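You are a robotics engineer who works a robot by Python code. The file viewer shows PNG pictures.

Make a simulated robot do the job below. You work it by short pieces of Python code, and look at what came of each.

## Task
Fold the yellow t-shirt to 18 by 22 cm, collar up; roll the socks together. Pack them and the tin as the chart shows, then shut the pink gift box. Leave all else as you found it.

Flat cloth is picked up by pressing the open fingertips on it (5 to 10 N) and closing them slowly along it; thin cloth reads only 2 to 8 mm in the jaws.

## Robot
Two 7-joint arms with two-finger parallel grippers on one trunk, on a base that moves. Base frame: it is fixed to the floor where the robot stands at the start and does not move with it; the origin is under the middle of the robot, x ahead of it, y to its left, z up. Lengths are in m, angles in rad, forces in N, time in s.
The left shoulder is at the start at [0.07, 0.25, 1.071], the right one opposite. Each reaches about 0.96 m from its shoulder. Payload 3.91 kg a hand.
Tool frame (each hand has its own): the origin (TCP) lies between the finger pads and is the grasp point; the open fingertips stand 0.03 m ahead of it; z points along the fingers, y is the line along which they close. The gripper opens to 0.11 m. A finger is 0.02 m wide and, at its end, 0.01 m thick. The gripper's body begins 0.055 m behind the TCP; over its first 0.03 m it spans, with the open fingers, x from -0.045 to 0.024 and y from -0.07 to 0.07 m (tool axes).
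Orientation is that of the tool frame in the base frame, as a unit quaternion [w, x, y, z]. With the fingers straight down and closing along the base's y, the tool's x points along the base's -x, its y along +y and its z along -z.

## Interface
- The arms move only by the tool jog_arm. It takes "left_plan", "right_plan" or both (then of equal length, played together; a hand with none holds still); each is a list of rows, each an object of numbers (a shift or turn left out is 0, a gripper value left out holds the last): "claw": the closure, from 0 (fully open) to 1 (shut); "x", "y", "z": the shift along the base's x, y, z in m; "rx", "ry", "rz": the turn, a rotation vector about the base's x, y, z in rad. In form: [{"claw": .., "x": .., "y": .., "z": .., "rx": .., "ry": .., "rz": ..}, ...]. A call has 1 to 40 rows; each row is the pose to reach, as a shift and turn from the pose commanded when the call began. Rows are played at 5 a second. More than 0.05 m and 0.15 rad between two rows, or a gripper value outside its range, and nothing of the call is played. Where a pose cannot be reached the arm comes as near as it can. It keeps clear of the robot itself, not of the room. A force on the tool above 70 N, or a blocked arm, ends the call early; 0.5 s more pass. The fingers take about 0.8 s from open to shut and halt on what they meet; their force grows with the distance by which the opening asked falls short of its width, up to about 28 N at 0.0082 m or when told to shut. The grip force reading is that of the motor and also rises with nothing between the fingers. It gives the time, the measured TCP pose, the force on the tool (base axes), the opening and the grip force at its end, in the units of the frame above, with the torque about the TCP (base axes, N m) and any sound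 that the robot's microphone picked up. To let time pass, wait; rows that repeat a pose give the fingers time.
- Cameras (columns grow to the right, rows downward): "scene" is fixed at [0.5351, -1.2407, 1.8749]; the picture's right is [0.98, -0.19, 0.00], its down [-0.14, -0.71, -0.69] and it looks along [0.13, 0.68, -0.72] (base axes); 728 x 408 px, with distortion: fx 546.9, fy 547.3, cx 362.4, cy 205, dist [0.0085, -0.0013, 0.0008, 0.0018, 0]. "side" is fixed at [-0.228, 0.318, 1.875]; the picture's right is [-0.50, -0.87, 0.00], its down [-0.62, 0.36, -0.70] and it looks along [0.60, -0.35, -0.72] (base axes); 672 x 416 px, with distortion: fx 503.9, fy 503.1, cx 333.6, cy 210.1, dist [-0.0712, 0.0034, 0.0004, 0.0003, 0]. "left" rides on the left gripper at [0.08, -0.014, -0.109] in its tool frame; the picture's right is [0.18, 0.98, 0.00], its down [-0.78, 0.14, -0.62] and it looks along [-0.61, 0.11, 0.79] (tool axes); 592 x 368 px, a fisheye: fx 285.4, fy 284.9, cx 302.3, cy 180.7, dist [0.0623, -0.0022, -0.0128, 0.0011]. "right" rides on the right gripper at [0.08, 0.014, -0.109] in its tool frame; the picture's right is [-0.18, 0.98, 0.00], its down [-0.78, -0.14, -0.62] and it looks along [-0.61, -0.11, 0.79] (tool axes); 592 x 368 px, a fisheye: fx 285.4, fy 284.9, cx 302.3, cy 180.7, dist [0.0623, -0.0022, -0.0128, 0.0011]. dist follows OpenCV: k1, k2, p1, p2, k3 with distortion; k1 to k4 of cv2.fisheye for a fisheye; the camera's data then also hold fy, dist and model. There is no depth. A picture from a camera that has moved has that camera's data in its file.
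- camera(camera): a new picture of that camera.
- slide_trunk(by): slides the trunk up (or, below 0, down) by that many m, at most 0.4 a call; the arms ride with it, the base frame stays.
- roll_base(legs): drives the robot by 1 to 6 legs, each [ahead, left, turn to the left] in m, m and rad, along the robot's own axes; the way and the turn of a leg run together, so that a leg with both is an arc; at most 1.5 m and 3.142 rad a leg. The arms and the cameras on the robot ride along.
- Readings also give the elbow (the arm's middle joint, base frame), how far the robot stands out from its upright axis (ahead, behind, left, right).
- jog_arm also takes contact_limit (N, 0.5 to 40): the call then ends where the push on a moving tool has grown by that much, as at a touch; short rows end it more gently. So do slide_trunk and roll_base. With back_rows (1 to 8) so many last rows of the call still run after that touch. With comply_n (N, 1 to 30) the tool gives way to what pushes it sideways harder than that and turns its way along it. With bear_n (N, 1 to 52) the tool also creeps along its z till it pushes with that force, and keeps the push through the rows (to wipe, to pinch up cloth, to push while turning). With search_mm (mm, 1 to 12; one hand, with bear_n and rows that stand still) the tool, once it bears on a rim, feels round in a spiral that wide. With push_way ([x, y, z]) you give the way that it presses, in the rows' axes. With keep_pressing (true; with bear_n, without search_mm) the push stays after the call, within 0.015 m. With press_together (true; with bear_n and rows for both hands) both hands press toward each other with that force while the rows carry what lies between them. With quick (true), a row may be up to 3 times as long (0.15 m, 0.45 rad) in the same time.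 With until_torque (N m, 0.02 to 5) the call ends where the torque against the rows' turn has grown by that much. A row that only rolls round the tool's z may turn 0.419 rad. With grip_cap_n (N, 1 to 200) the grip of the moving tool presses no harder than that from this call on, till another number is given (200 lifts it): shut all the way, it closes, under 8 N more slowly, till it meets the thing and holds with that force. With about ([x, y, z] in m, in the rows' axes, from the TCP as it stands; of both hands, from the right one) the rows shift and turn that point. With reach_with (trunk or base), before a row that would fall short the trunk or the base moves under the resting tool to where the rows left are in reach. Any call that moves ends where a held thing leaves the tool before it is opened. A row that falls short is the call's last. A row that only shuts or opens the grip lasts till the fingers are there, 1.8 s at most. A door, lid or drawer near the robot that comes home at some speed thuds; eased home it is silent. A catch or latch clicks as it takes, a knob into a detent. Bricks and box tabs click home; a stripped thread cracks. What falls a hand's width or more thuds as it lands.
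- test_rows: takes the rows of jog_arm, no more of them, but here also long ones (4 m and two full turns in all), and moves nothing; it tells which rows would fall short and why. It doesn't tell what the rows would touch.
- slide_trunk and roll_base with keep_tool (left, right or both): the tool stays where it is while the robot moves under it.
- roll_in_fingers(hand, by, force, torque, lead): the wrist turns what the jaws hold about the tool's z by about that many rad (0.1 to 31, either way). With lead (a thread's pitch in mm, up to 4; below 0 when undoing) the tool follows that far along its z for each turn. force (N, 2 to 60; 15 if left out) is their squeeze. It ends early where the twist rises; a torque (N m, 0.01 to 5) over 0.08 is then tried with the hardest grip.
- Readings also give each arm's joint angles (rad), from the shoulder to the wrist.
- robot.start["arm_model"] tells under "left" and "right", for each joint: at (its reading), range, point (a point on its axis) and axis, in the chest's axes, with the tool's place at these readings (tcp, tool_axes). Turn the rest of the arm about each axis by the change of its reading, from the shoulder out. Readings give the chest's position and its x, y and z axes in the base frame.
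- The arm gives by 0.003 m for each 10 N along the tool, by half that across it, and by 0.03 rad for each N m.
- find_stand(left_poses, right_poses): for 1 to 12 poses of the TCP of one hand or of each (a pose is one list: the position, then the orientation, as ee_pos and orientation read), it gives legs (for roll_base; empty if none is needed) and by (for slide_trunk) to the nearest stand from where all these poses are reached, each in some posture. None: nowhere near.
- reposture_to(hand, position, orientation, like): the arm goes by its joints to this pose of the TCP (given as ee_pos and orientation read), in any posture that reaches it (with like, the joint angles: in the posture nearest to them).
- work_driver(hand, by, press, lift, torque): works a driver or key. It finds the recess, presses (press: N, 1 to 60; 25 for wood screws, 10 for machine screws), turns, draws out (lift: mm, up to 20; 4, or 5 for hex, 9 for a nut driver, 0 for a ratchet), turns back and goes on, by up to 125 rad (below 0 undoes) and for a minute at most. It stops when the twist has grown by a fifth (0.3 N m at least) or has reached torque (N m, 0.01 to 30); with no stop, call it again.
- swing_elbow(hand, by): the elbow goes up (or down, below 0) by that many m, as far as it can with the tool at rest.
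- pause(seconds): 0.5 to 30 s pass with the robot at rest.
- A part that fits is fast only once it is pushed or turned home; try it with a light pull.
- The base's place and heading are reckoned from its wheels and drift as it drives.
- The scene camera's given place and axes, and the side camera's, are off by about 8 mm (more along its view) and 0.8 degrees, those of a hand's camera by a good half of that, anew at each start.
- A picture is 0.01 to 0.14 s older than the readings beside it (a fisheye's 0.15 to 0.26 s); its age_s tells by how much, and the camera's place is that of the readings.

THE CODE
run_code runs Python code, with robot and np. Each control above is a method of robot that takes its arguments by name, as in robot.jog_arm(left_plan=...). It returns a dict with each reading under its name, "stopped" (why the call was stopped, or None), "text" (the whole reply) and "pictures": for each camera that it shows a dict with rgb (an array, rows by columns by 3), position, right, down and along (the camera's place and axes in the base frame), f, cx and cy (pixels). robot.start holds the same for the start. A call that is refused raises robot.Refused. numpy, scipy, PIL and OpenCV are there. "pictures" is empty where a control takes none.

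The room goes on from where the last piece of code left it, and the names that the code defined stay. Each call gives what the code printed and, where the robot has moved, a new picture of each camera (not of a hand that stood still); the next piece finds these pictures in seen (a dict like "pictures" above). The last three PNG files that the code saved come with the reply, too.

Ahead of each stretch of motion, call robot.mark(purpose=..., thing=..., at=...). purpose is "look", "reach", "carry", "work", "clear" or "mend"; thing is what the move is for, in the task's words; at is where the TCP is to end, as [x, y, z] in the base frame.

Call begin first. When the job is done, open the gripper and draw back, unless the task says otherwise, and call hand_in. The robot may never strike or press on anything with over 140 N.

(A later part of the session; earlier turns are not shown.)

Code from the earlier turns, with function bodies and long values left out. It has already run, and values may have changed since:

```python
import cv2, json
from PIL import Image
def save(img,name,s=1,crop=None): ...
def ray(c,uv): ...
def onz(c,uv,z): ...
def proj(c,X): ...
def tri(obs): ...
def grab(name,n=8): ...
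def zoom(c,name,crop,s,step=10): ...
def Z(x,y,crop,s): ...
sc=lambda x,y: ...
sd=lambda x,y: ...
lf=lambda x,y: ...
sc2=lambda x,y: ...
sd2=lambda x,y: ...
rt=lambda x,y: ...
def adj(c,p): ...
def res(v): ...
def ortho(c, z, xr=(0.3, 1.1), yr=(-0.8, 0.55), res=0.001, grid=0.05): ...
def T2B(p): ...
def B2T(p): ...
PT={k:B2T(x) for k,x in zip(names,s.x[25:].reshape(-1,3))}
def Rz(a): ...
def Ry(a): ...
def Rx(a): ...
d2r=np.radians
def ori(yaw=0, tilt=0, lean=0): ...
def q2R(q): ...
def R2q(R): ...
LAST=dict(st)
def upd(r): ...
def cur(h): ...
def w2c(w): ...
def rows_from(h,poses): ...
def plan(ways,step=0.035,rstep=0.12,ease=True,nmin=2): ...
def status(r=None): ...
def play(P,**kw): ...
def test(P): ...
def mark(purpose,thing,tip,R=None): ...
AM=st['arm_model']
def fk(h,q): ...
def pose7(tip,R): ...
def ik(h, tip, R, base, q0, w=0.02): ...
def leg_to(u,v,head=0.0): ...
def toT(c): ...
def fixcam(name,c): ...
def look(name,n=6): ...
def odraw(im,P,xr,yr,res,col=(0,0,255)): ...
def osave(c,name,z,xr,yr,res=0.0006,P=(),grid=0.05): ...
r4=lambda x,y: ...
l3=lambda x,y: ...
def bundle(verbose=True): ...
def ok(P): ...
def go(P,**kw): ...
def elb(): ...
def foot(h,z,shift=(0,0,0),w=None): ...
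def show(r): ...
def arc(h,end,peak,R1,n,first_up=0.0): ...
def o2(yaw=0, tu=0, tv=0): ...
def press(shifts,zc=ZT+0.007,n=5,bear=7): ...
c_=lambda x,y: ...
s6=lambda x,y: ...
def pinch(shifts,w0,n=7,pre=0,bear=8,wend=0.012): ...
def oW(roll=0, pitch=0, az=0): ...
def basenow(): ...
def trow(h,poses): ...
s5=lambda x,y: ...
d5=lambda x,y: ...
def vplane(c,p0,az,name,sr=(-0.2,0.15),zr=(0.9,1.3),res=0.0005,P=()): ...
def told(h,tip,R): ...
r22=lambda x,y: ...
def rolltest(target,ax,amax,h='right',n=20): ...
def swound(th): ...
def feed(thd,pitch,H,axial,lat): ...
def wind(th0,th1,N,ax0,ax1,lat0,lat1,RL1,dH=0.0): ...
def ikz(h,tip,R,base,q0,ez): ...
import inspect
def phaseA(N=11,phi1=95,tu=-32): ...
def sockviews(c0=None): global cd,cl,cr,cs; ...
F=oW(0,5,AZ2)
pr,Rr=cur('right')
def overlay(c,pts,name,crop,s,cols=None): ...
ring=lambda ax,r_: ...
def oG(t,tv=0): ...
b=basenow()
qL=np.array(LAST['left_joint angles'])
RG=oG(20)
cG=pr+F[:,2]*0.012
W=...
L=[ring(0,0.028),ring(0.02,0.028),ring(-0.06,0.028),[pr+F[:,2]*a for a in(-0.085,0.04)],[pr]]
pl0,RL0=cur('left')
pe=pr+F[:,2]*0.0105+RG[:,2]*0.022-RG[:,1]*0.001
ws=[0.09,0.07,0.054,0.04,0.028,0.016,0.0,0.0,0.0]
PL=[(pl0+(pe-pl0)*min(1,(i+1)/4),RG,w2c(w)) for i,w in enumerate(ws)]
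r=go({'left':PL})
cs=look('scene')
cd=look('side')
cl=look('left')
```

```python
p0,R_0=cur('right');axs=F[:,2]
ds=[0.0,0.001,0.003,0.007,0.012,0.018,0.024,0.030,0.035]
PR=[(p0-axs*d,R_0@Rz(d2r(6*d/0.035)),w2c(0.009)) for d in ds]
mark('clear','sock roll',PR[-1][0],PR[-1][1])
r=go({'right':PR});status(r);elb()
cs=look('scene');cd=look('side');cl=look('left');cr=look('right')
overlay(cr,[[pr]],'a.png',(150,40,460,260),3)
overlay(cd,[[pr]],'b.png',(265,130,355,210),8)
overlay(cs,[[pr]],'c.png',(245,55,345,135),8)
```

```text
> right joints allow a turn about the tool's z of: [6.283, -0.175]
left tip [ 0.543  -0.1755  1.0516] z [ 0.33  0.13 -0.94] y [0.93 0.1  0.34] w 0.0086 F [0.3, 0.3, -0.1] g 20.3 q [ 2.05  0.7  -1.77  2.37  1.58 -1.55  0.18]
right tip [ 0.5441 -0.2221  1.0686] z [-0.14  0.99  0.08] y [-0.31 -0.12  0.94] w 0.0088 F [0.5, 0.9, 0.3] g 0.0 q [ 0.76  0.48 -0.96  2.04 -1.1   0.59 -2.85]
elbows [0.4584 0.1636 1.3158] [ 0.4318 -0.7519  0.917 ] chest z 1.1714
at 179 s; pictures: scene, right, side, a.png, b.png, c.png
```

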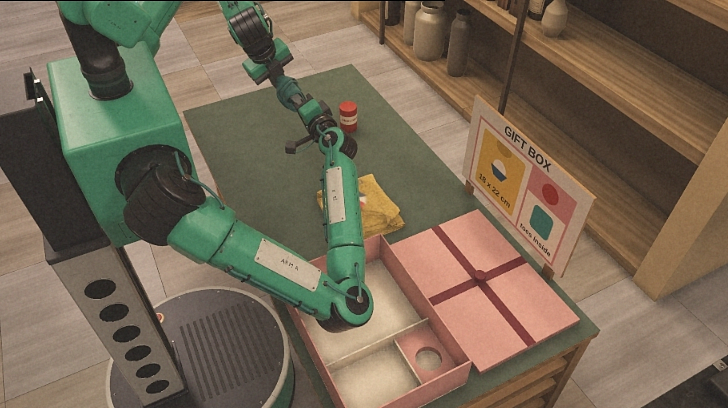

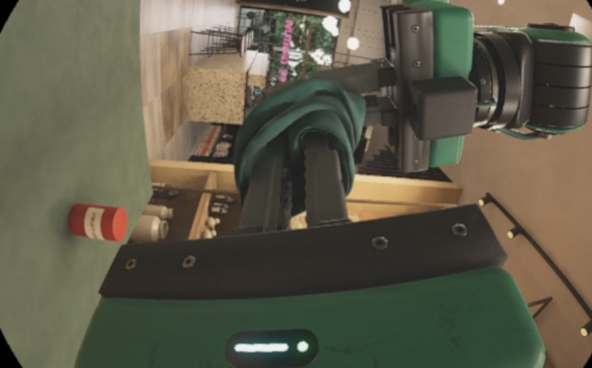

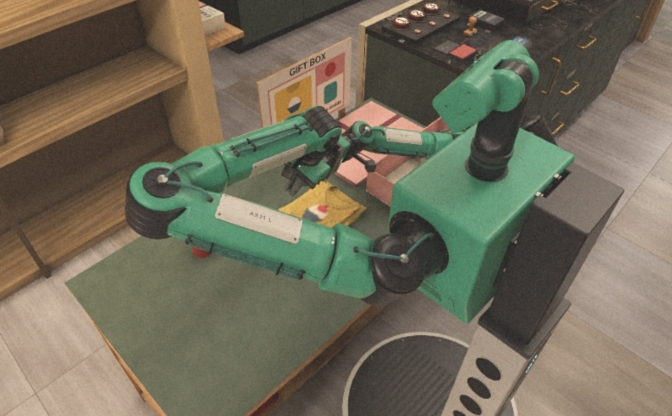

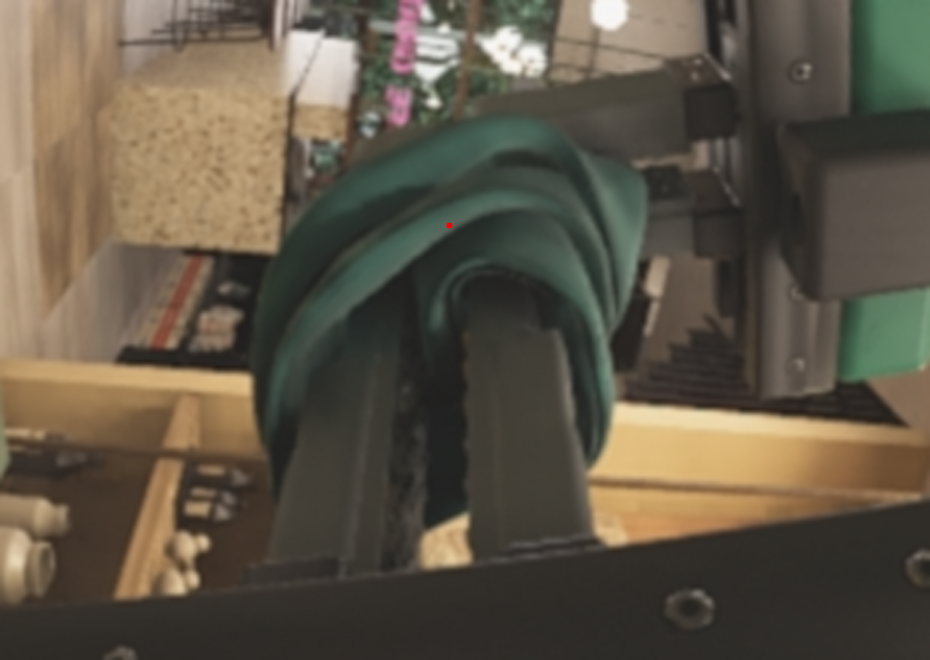

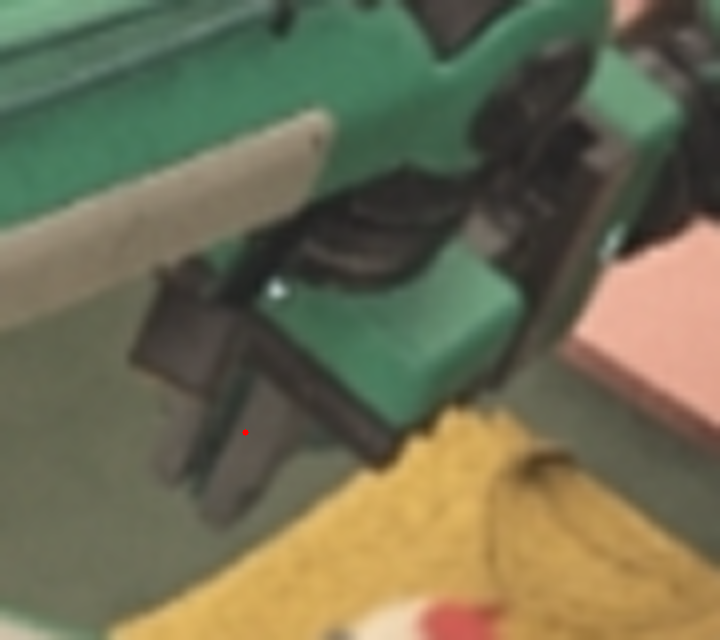

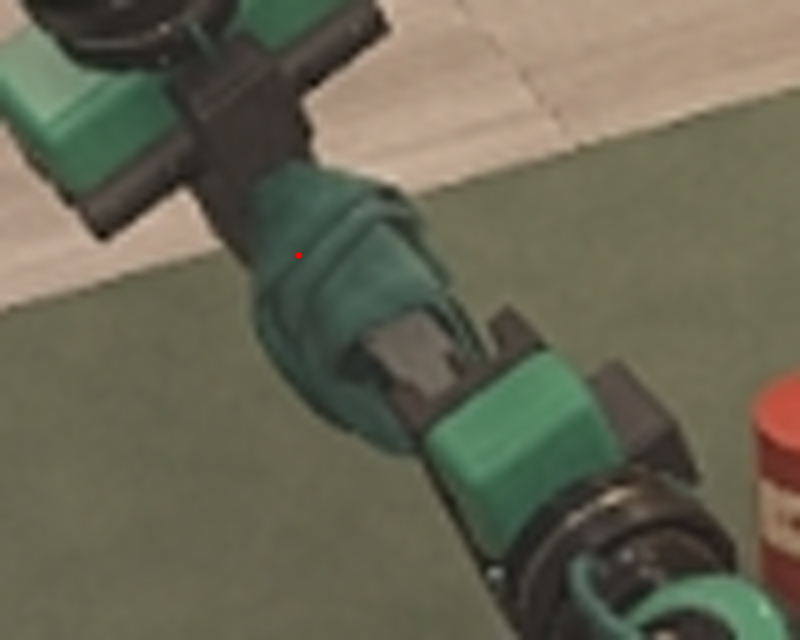

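```python
p0,R_0=cur('left')
PL=[(p0+axs*d+np.array([0,0,-0.002*d/0.06]),R_0,1.0) for d in(0.005,0.012,0.020,0.029,0.038,0.047,0.055,0.061,0.064)]
mark('carry','sock roll',PL[-1][0],PL[-1][1])
r=go({'left':PL});status(r);elb()
cs=look('scene');cd=look('side');cl=look('left');cr=look('right')
pr2=pr+axs*0.064
overlay(cr,[[pr2]],'a.png',(200,40,420,200),4)
overlay(cd,[[pr2]],'b.png',(245,140,335,220),8)
overlay(cs,[[pr2]],'c.png',(235,35,335,115),8)
```

```text
> left joints allow a turn about the tool's z of: [2.967, -2.967]
left tip [ 0.534  -0.1121  1.0547] z [ 0.33  0.13 -0.93] y [0.93 0.1  0.34] w 0.0086 F [0.2, 0.3, -0.4] g 20.2 q [ 2.09  0.92 -1.79  2.44  1.56 -1.57  0.04]
right tip [ 0.544  -0.2221  1.0687] z [-0.14  0.99  0.08] y [-0.31 -0.12  0.94] w 0.0088 F [0.6, 0.7, 0.3] g 0.0 q [ 0.76  0.48 -0.96  2.04 -1.1   0.59 -2.85]
elbows [0.4028 0.2256 1.295 ] [ 0.4318 -0.7519  0.917 ] chest z 1.1712
at 181 s; pictures: scene, left, side, a.png, b.png, c.png
```

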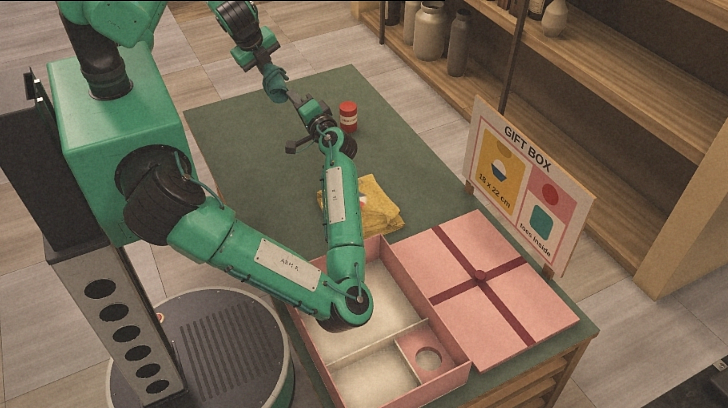

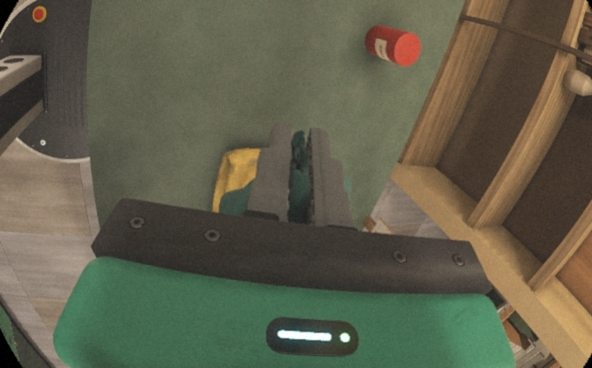

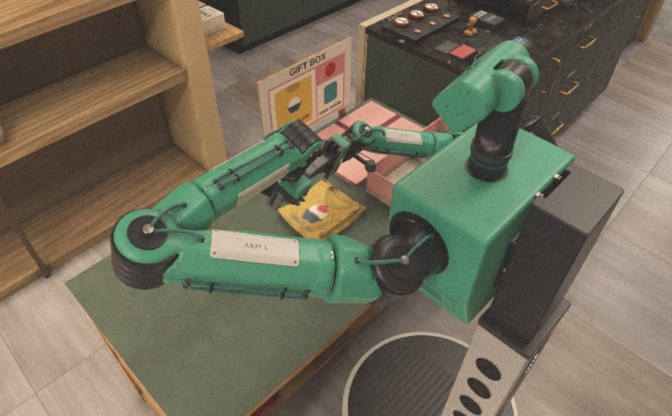

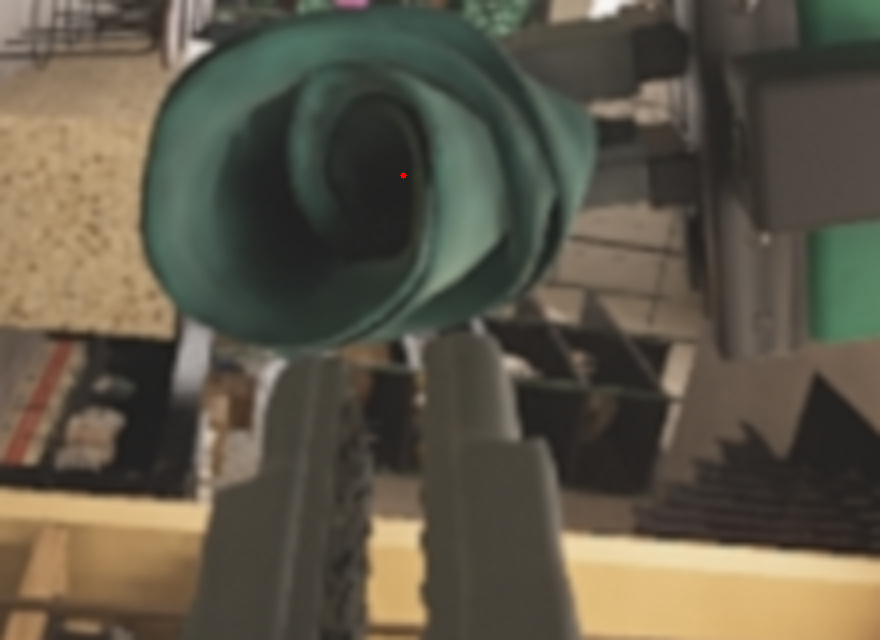

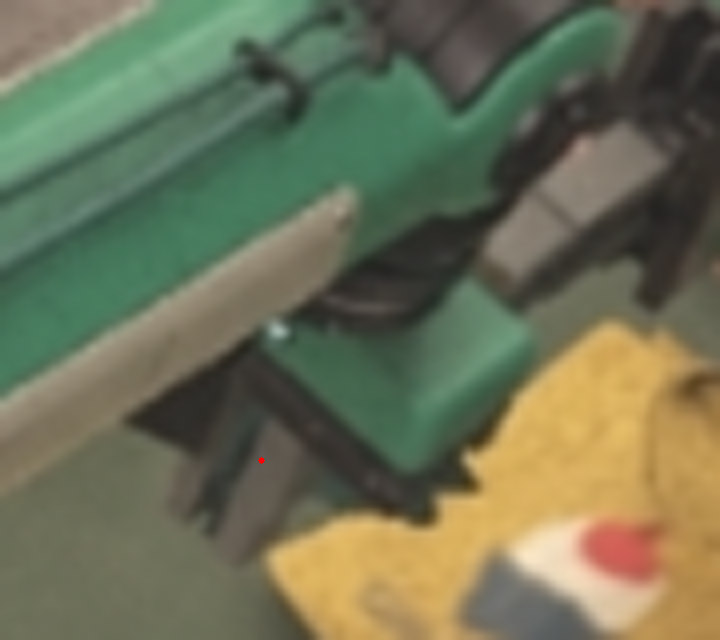

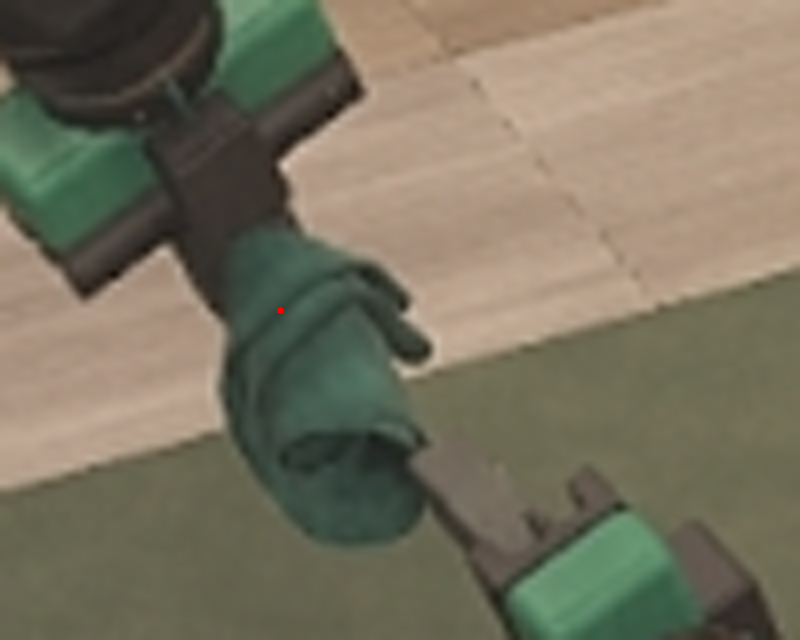

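```python
b=basenow();qR=np.array(LAST['right_joint angles'])
def armpts(h,q,b):
    p,R,J=fk(h,q);Rb=Rz(b[2]);o=np.array([b[0]+.003,b[1],b[3]])
    Rt_=Rb@R;t=Rb@p+o
    return t+0.03*Rt_[:,2],Rt_,[Rb@j+o for j in J]
for tip,R in[((0.47,-0.80,1.05),o2(0,0,0)),((0.50,-0.76,1.06),o2(0,10,0))]:
    q,e1,e2,el=ik('right',tip,R,b,np.array([1.8,0.9,-1.6,2.0,1.5,-1.5,0]));print(np.round(q,2),e1,e2,el)
    for f in np.linspace(0,1,11):
        t,Rt_,J=armpts('right',qR+(q-qR)*f,b);print('  %.1f'%f,np.round(t,3),'z',np.round(Rt_[:,2],2),'el',np.round(J[3],3),'wr',np.round(J[5],3))
b2=(0.105,-0.61,0,1.171)
for p,R in[((0.49,-0.84,0.765),o2(-90,-28,0)),((0.46,-0.84,0.90),o2(-90,-20,0))]:
    q,e1,e2,el=ik('left',p,R,b2,np.array([1.32,-0.3,-1.89,1.31,1.76,-1.26,0]));print(np.round(q,2),e1,e2,np.round(armpts('left',q,b2)[2],3))
```

```text
[ 1.84  1.66 -1.52  2.22  1.75 -1.84  0.58] 1.2814550408466227e-05 5.888847494337423e-05 [ 0.1592 -0.9799  1.1688]
  0.0 [ 0.542 -0.217  1.072] z [-0.14  0.99  0.08] el [ 0.435 -0.75   0.919] wr [ 0.573 -0.434  1.054]
  0.1 [ 0.588 -0.251  1.118] z [0.03 0.98 0.2 ] el [ 0.444 -0.791  0.962] wr [ 0.583 -0.467  1.074]
  0.2 [ 0.646 -0.296  1.151] z [0.26 0.93 0.25] el [ 0.442 -0.829  1.006] wr [ 0.59  -0.502  1.097]
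  0.3 [ 0.706 -0.356  1.168] z [0.51 0.83 0.21] el [ 0.431 -0.864  1.049] wr [ 0.593 -0.539  1.122]
  0.4 [ 0.755 -0.432  1.168] z [0.74 0.66 0.09] el [ 0.41  -0.895  1.089] wr [ 0.591 -0.577  1.149]
  0.5 [ 0.781 -0.52   1.154] z [ 0.89  0.44 -0.1 ] el [ 0.38  -0.921  1.124] wr [ 0.584 -0.617  1.176]
  0.6 [ 0.775 -0.612  1.128] z [ 0.92  0.2  -0.33] el [ 0.343 -0.943  1.151] wr [ 0.572 -0.656  1.202]
  0.7 [ 0.733 -0.694  1.098] z [ 0.82  0.   -0.58] el [ 0.301 -0.96   1.17 ] wr [ 0.554 -0.695  1.225]
  0.8 [ 0.661 -0.755  1.07 ] z [ 0.6 -0.1 -0.8] el [ 0.255 -0.972  1.18 ] wr [ 0.53  -0.732  1.245]
  0.9 [ 0.569 -0.789  1.052] z [ 0.31 -0.1  -0.95] el [ 0.208 -0.979  1.179] wr [ 0.502 -0.768  1.261]
  1.0 [ 0.47 -0.8   1.05] z [-0.  0. -1.] el [ 0.162 -0.98   1.169] wr [ 0.47 -0.8   1.27]
[ 1.87  1.61 -1.52  2.3   1.68 -1.71  0.7 ] 1.2843637671809022e-05 7.466871137472646e-05 [ 0.1788 -0.9801  1.1744]
  0.0 [ 0.542 -0.217  1.072] z [-0.14  0.99  0.08] el [ 0.435 -0.75   0.919] wr [ 0.573 -0.434  1.054]
  0.1 [ 0.581 -0.249  1.121] z [0.   0.98 0.2 ] el [ 0.445 -0.789  0.962] wr [ 0.58  -0.464  1.077]
  0.2 [ 0.63  -0.288  1.157] z [0.21 0.95 0.25] el [ 0.445 -0.826  1.006] wr [ 0.584 -0.496  1.102]
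  0.3 [ 0.683 -0.339  1.179] z [0.45 0.87 0.23] el [ 0.435 -0.859  1.049] wr [ 0.585 -0.53   1.129]
  0.4 [ 0.729 -0.404  1.184] z [0.67 0.73 0.13] el [ 0.416 -0.889  1.089] wr [ 0.581 -0.564  1.156]
  0.5 [ 0.757 -0.48   1.174] z [ 0.84  0.54 -0.04] el [ 0.389 -0.916  1.124] wr [ 0.573 -0.599  1.182]
  0.6 [ 0.759 -0.561  1.153] z [ 0.91  0.33 -0.25] el [ 0.354 -0.938  1.152] wr [ 0.559 -0.634  1.208]
  0.7 [ 0.731 -0.639  1.124] z [ 0.86  0.14 -0.49] el [ 0.314 -0.956  1.172] wr [ 0.541 -0.668  1.231]
  0.8 [ 0.673 -0.701  1.095] z [ 0.7   0.   -0.71] el [ 0.271 -0.969  1.183] wr [ 0.518 -0.701  1.251]
  0.9 [ 0.592 -0.741  1.071] z [ 0.46 -0.04 -0.89] el [ 0.226 -0.977  1.184] wr [ 0.491 -0.732  1.267]
  1.0 [ 0.5  -0.76  1.06] z [ 0.17  0.   -0.98] el [ 0.182 -0.98   1.174] wr [ 0.462 -0.76   1.277]
[ 1.28 -0.28 -1.82  1.13  1.88 -1.39 -0.22] 6.8770319875310935e-06 5.669134527249972e-05 [[ 0.175 -0.435  1.171]
 [ 0.175 -0.359  1.171]
 [ 0.285 -0.392  1.139]
 [ 0.537 -0.488  1.059]
 [ 0.568 -0.598  1.025]
 [ 0.593 -0.84   0.959]
 [ 0.568 -0.84   0.911]]
[ 1.53 -0.24 -1.7   1.44  1.9  -1.41  0.07] 4.591443894872117e-06 8.66156111767553e-06 [[ 0.175 -0.435  1.171]
 [ 0.175 -0.359  1.171]
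 [ 0.291 -0.388  1.166]
 [ 0.558 -0.473  1.153]
 [ 0.564 -0.592  1.138]
 [ 0.535 -0.84   1.107]
 [ 0.516 -0.84   1.055]]
at 181 s; pictures: none, as the robot has not moved
```

```python
tipP,RP_=(0.55,-0.75,1.07),o2(0,15,0)
q,e1,e2,el=ik('right',tipP,RP_,b,np.array([1.8,1.2,-1.6,2.0,1.5,-1.5,0.3]));print(np.round(q,2),el)
mark('clear','sock roll',tipP,RP_)
pos,qq=told('right',tipP,RP_)
r=upd(robot.reposture_to(hand='right',position=pos,orientation=[float(x) for x in qq],like=[float(x) for x in q]));show(r);status(r);elb()
if not r['stopped']:
    pl,Rl=cur('left');mark('carry','sock roll',pl+np.array([0,-0.28,0]),Rl)
    lg=leg_to(0.105,-0.61);print(lg)
    r=upd(robot.roll_base(legs=[lg]));show(r);status(r);elb();print(basenow())
```

```text
[ 1.87  1.52 -1.54  2.23  1.62 -1.63  0.72] [ 0.2145 -0.9778  1.1853]
left tip [ 0.5343 -0.113   1.0549] z [ 0.33  0.13 -0.94] y [0.93 0.1  0.34] w 0.0086 F [0.4, 0.3, -0.1] g 20.1 q [ 2.09  0.92 -1.8   2.44  1.56 -1.56  0.04]
right tip [ 0.5498 -0.7506  1.0699] z [ 0.26  0.   -0.97] y [0. 1. 0.] w 0.0088 F [0.7, 0.2, 0.1] g 0.1 q [ 1.69  1.5  -1.34  2.23  1.62 -1.64  0.73]
elbows [0.4029 0.2254 1.2959] [ 0.2198 -0.9773  1.182 ] chest z 1.1714
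[-0.0009479069921717797, -0.2790532196322512, -0.005473965940878955]
left tip [ 0.5348 -0.3882  1.0552] z [ 0.33  0.13 -0.94] y [0.93 0.1  0.34] w 0.0086 F [0.1, 0.1, -0.2] g 19.9 q [ 2.09  0.92 -1.8   2.44  1.56 -1.56  0.04]
right tip [ 0.55   -1.0261  1.0697] z [ 0.26  0.   -0.97] y [0. 1. 0.] w 0.0088 F [0.4, -0.1, 0.3] g 0.0 q [ 1.69  1.5  -1.34  2.23  1.62 -1.64  0.73]
elbows [ 0.4037 -0.0489  1.2958] [ 0.2191 -1.2522  1.1819] chest z 1.1714
(np.float64(0.10623095164418044), np.float64(-0.6051998305624116), np.float64(-0.00052603405912105), 1.1714)
at 195 s; pictures: scene, right, left, side
```

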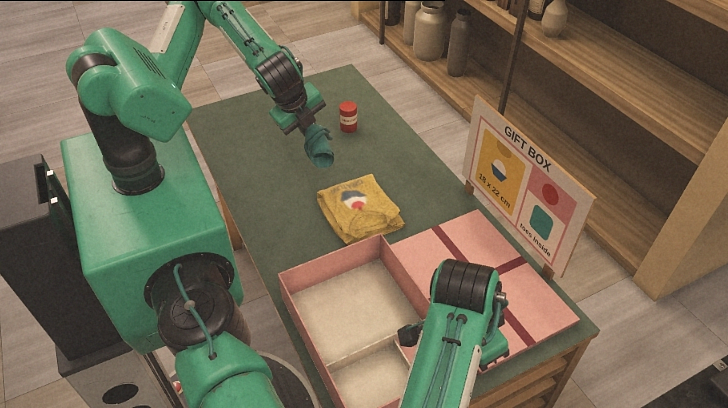

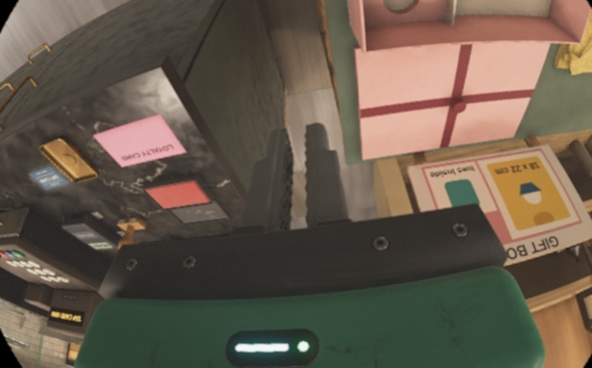

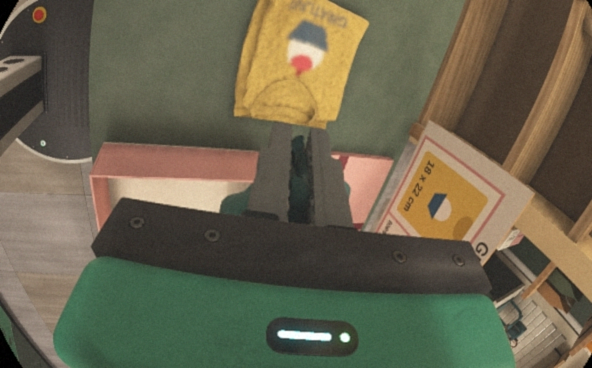

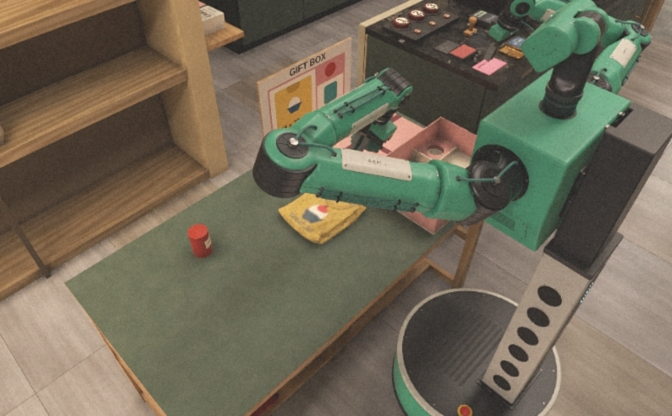

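```python
cs=look('scene');cd=look('side');cl=look('left');cr=look('right')
print({k:np.round(v,4) for k,v in PT.items()})
lidp=[(0.947,-0.544,0.754),(0.952,-0.946,0.754),(0.807,-0.745,0.778)]
osave(cr,'a.png',0.754,(0.55,1.0),(-1.0,-0.5),0.0006,P=lidp)
osave(cl,'b.png',0.838,(0.3,0.7),(-0.7,-0.4),0.0005,P=[(0.627,-0.561,0.838),(0.356,-0.562,0.838)])
osave(cs,'c.png',0.754,(0.55,1.0),(-1.0,-0.5),0.0006,P=lidp)
```

```text
{'hem_far': array([ 0.8221, -0.5097,  0.7416]), 'sleeve_far_top': array([ 0.9178, -0.1699,  0.7413]), 'sleeve_far_bot': array([ 0.8604, -0.2628,  0.7422]), 'pit_far': array([ 0.8227, -0.2477,  0.7405]), 'collar_far': array([ 0.708 , -0.0592,  0.7414]), 'collar_near': array([ 0.6001, -0.059 ,  0.7412]), 'sleeve_near_top': array([ 0.3942, -0.1732,  0.7418]), 'sleeve_near_bot': array([ 0.4526, -0.2645,  0.7421]), 'pit_near': array([ 0.4878, -0.2493,  0.741 ]), 'sockA_c1': array([ 0.66  , -0.0282,  0.7458]), 'sockA_c2': array([0.6563, 0.0263, 0.7477]), 'sockB_c1': array([0.6542, 0.1218, 0.7441]), 'sockB_c2': array([0.6525, 0.1768, 0.749 ]), 'tin_top': array([ 0.7941, -0.0332,  0.8255]), 'box_FL': array([ 0.6271, -0.5612,  0.8378]), 'box_FR': array([ 0.6302, -0.9489,  0.8379]), 'box_NL': array([ 0.356 , -0.5624,  0.8386]), 'lid_FL': array([ 0.9474, -0.5438,  0.7535]), 'lid_FR': array([ 0.9519, -0.9455,  0.7544]), 'knob': array([ 0.8073, -0.7452,  0.7783]), 'hole': array([ 0.5821, -0.8717,  0.7586]), 'tab_FR': array([ 0.9851, -0.9829,  0.7369]), 'div_far': array([ 0.6258, -0.7961,  0.7832]), 'hem_near': array([ 0.4919, -0.512 ,  0.7415]), 'div_T': array([ 0.5378, -0.7979,  0.7624]), 'tab_FL': array([0.98  , 0.3212, 0.7337])}
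at 195 s; pictures: a.png, b.png, c.png
```

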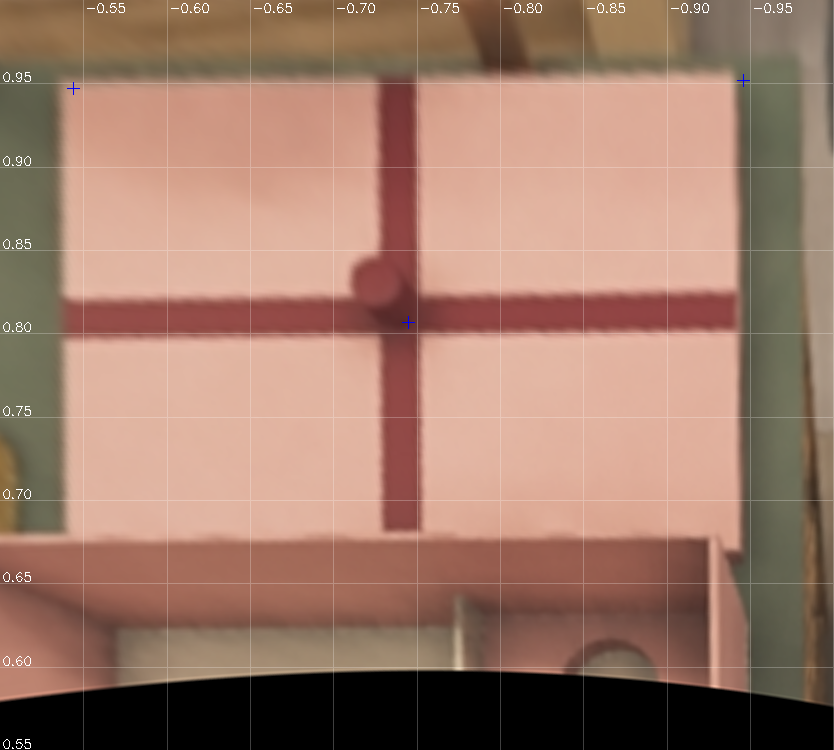

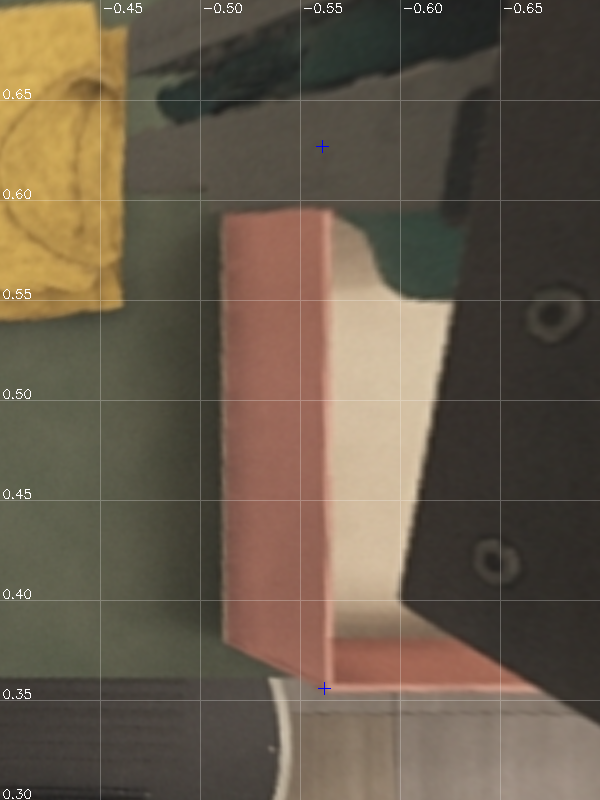

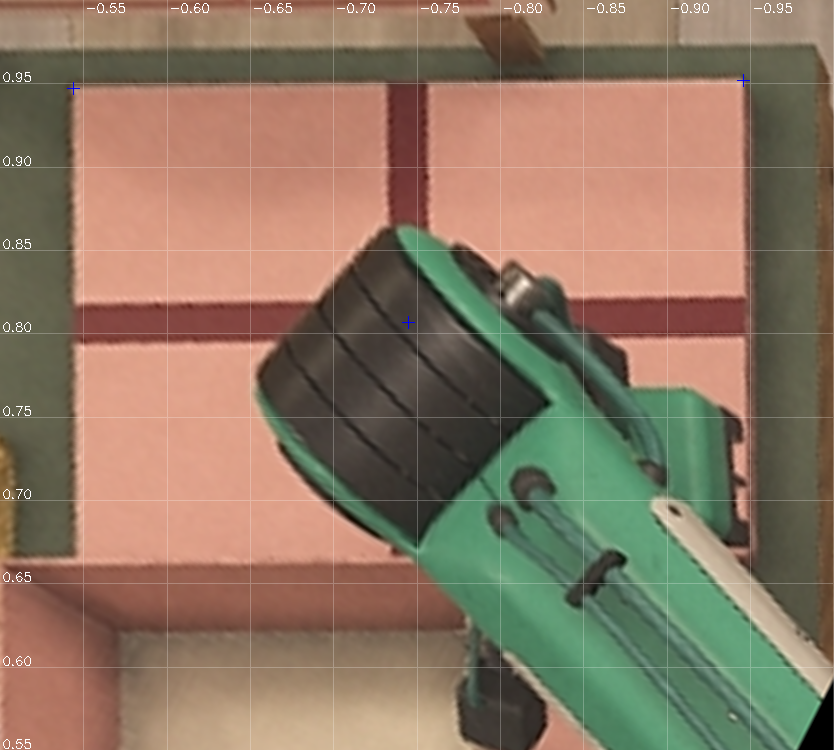

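```python
RS=o2(-90,-28,-5)
W=[((0.50,-0.62,0.99),o2(-87,-5,0),1.0),((0.465,-0.815,0.91),o2(-90,-24,-4),1.0),((0.458,-0.835,0.825),RS,1.0)]
mark('carry','sock roll',(0.49,-0.835,0.765),RS)
r=go(plan({'left':W},step=0.035,rstep=0.09));status(r);elb()
cs=look('scene');cd=look('side');cl=look('left');cr=look('right')
Image.fromarray(cv2.resize(cl['rgb'],None,fx=2,fy=2,interpolation=cv2.INTER_CUBIC)).save('a.png')
zoom(cs,'b.png',(300,270,480,408),5)
zoom(cd,'c.png',(380,80,520,200),6)
```

```text
> left joints allow a turn about the tool's z of: [2.967, -3.316]
left tip [ 0.4588 -0.8323  0.824 ] z [-0.46 -0.09 -0.88] y [ 0.88  0.   -0.47] w 0.0083 F [0.2, 0.2, -0.2] g 19.5 q [ 1.41 -0.18 -1.8   1.4   1.94 -1.26 -0.06]
right tip [ 0.55   -1.0259  1.0698] z [ 0.26  0.   -0.97] y [0. 1. 0.] w 0.0088 F [0.5, 0.1, 0.3] g 0.0 q [ 1.69  1.5  -1.34  2.23  1.62 -1.65  0.73]
elbows [ 0.5587 -0.4476  1.1039] [ 0.2206 -1.2514  1.1821] chest z 1.1718
at 200 s; pictures: scene, left, side, a.png, b.png, c.png
```

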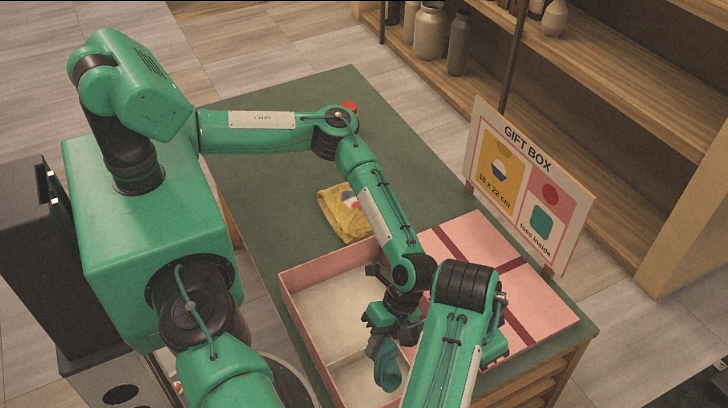

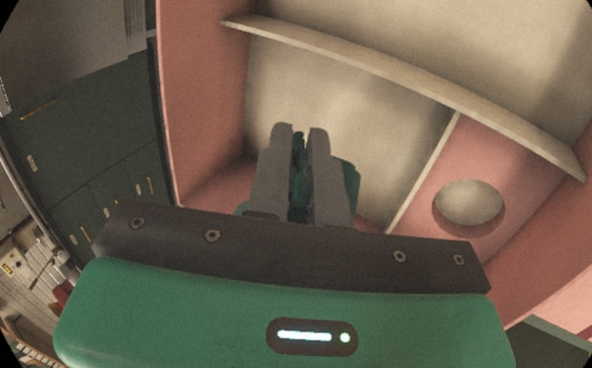

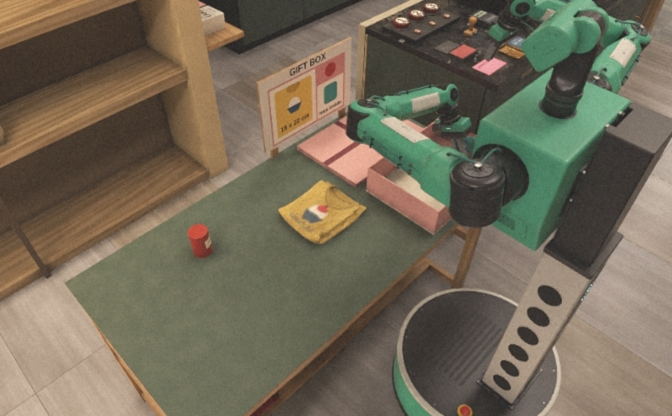

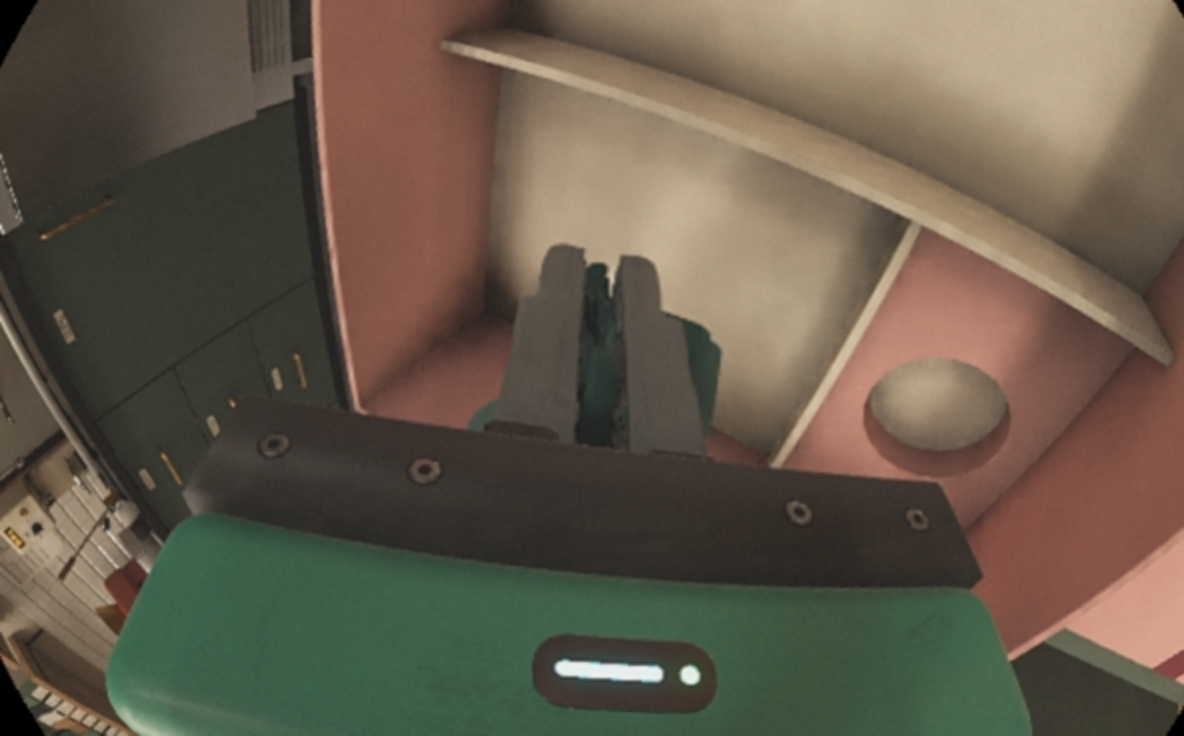

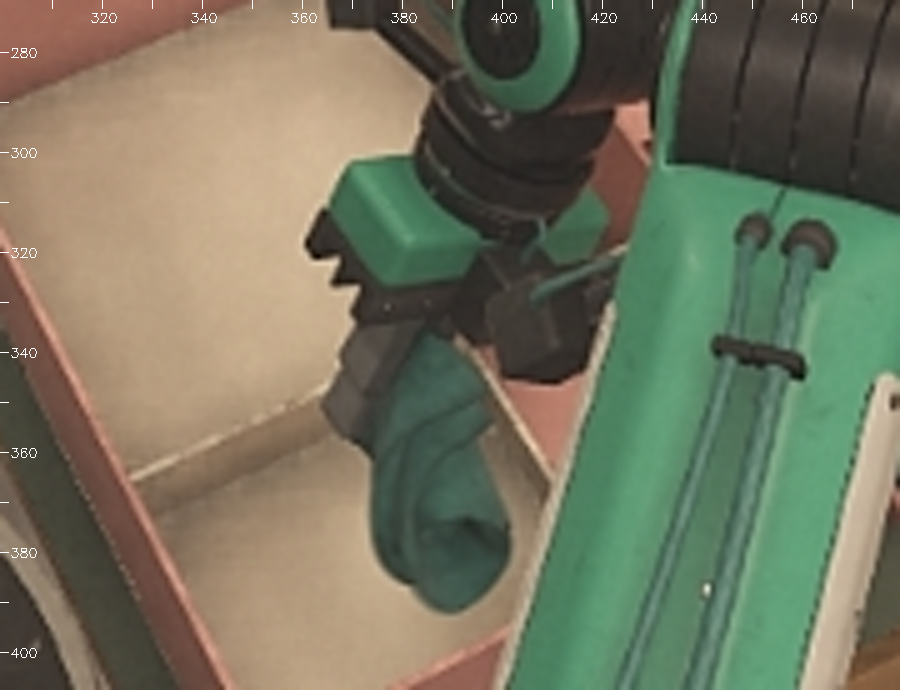

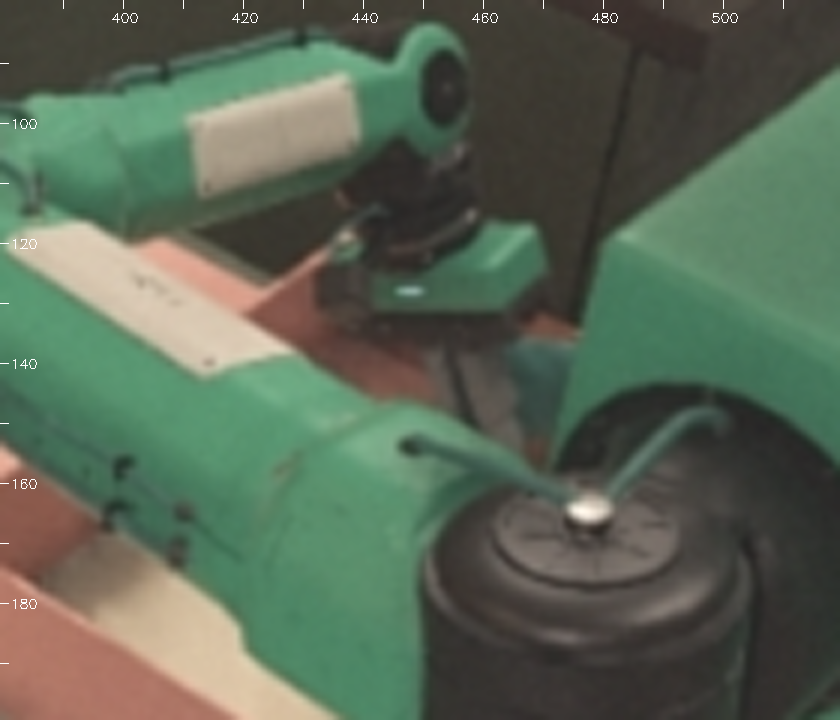

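```python
BOXV1=cl
px={'NR_rim':(361,411),'NR_floor':(484,314),'div_near_top':(443,43),'div_near_floorS':(503,68),'div_far_top':(1168,364),'T_top':(917,225),'short_right_top':(775,462),'hole_l':(864,410),'hole_r':(1011,412),'hole_t':(935,357),'hole_b':(942,476)}
for k,p in px.items():
    p=(np.array(p)+0.5)/2-0.5
    print(k,[np.round(onz(cl,p,z)[:2],4).tolist() for z in(0.745,0.76,0.783,0.838)])
def boxlines(zf=0.745,u0=0.359,u1=0.625,v0=-0.565,v1=-0.946,zr=0.838):
    seg=lambda a,b:list(np.linspace(a,b,12))
    rect=lambda z:seg((u0,v0,z),(u1,v0,z))+seg((u1,v0,z),(u1,v1,z))+seg((u1,v1,z),(u0,v1,z))+seg((u0,v1,z),(u0,v0,z))
    return [rect(zf),rect(zr),seg((u0,-0.796,0.783),(u1,-0.796,0.783)),seg((0.538,-0.798,0.7624),(0.538,v1,0.7624)),[(0.582+0.03*np.cos(a),-0.872+0.03*np.sin(a),0.759) for a in np.linspace(0,6.3,30)]]
overlay(cl,boxlines(),'a.png',(0,0,592,368),2)
overlay(cs,boxlines(),'b.png',(260,220,480,408),4)
```

```text
NR_rim [[0.2366, -1.1277], [0.257, -1.0989], [0.2882, -1.0547], [0.3628, -0.9491]]
NR_floor [[0.3648, -0.9487], [0.3757, -0.9332], [0.3923, -0.9094], [0.4319, -0.8526]]
div_near_top [[0.3294, -0.8071], [0.3428, -0.8021], [0.3635, -0.7945], [0.4128, -0.7763]]
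div_near_floorS [[0.3643, -0.8109], [0.3751, -0.8056], [0.3918, -0.7976], [0.4316, -0.7783]]
div_far_top [[0.6537, -0.8052], [0.643, -0.8004], [0.6267, -0.793], [0.5876, -0.7753]]
T_top [[0.5402, -0.8085], [0.538, -0.8034], [0.5346, -0.7957], [0.5264, -0.7771]]
short_right_top [[0.5403, -0.9455], [0.5381, -0.9302], [0.5347, -0.9068], [0.5265, -0.8508]]
hole_l [[0.5609, -0.8919], [0.5572, -0.8807], [0.5514, -0.8634], [0.5376, -0.822]]
hole_r [[0.6132, -0.858], [0.6055, -0.8493], [0.5938, -0.8359], [0.5658, -0.8037]]
hole_t [[0.5725, -0.8527], [0.5679, -0.8444], [0.5608, -0.8316], [0.5438, -0.8009]]
hole_b [[0.6094, -0.9042], [0.602, -0.892], [0.5907, -0.8733], [0.5637, -0.8286]]
at 200 s; pictures: a.png, b.png
```

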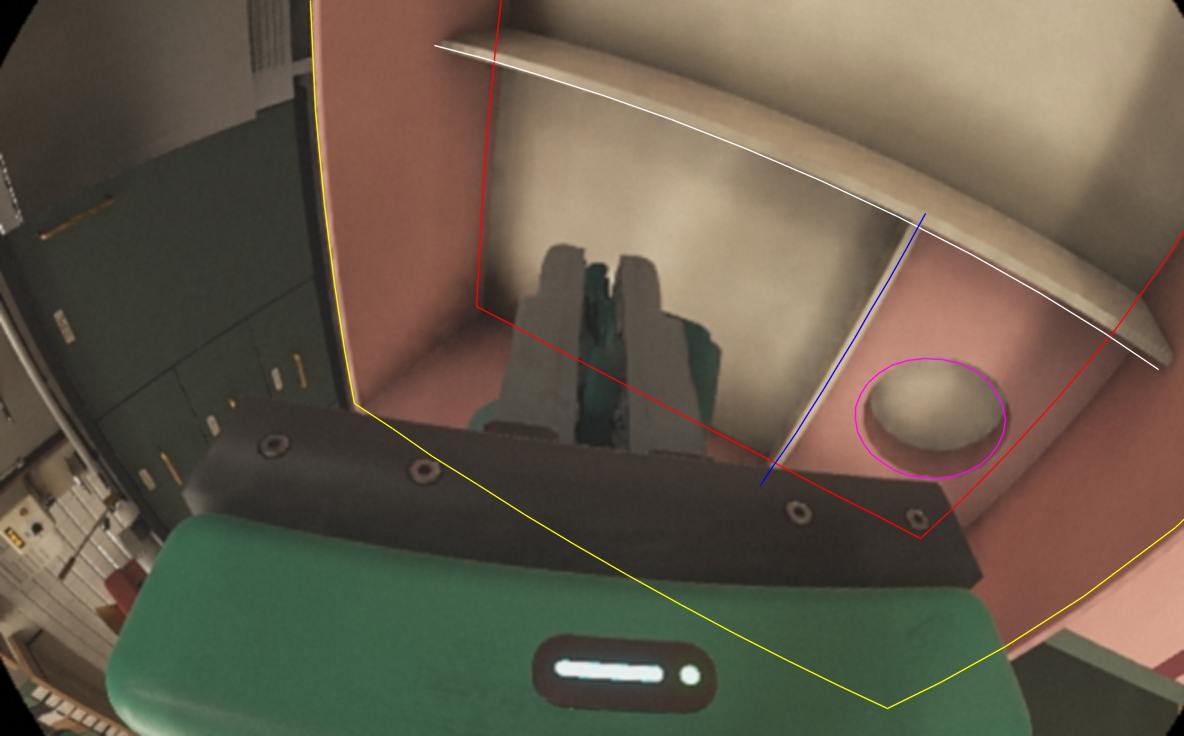

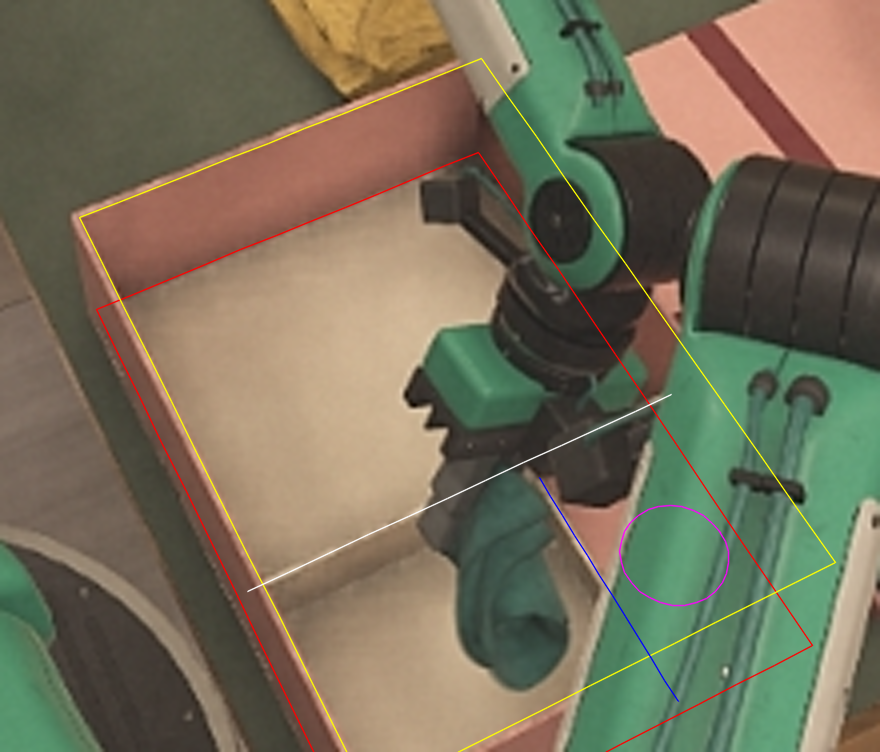

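```python
pl,Rl=cur('left')
def onv(c,p,v):
    o=c['position'];d=np.array(onz(c,p,0.0))-o;return o+d*(v-o[1])/d[1]
for k,p,v in[('end bottom',(389.5,391.5),-0.915),('end far',(401.5,378),-0.915),('end top',(391,373),-0.905),('near side',(373.5,372),-0.885),('cuff corner',(398,354),-0.875),('pinch top',(385,336),-0.845)]:
    print(k,np.round(onv(cs,p,v)-pl,3),np.round(onv(cs,p,v+0.01)-pl,3))
print('cuff',tri([cs,cl],[(398,354),(360,172)]) if True else '')
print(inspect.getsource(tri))
```

```text
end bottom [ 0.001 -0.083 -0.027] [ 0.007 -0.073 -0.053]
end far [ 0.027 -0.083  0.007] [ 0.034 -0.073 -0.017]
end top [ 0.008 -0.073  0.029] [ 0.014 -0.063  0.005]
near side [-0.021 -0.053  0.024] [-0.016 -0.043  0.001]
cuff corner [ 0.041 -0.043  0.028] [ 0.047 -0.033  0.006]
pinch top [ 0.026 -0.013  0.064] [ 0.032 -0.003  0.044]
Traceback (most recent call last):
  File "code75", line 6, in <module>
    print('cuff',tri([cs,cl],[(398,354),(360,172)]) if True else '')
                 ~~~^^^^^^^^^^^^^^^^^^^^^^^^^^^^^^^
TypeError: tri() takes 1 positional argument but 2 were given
at 200 s; pictures: none, as the robot has not moved
```

```python
RS2=o2(-90,-30,-2)
W=[((0.461,-0.836,0.782),RS,1.0),((0.472,-0.837,0.764),RS2,1.0),((0.487,-0.837,0.758),RS2,1.0)]
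r=go(plan({'left':W},step=0.012,rstep=0.09));status(r);elb()
cs=look('scene');cd=look('side');cl=look('left')
Image.fromarray(cv2.resize(cl['rgb'][:280,100:500],None,fx=2.5,fy=2.5,interpolation=cv2.INTER_CUBIC)).save('a.png')
zoom(cs,'b.png',(340,320,450,408),8)
```

```text
> left joints allow a turn about the tool's z of: [2.793, -3.316]
left tip [ 0.4866 -0.8372  0.7583] z [-0.5  -0.03 -0.87] y [ 0.87  0.01 -0.5 ] w 0.0083 F [0.2, 0.3, -0.2] g 19.8 q [ 1.3  -0.26 -1.86  1.15  1.95 -1.33 -0.23]
right tip [ 0.5501 -1.0259  1.0698] z [ 0.26  0.   -0.97] y [0. 1. 0.] w 0.0088 F [0.4, 0.0, 0.3] g 0.1 q [ 1.69  1.5  -1.34  2.23  1.62 -1.65  0.73]
elbows [ 0.5416 -0.4761  1.063 ] [ 0.2206 -1.2514  1.1821] chest z 1.1713
at 202 s; pictures: scene, left, side, a.png, b.png
```

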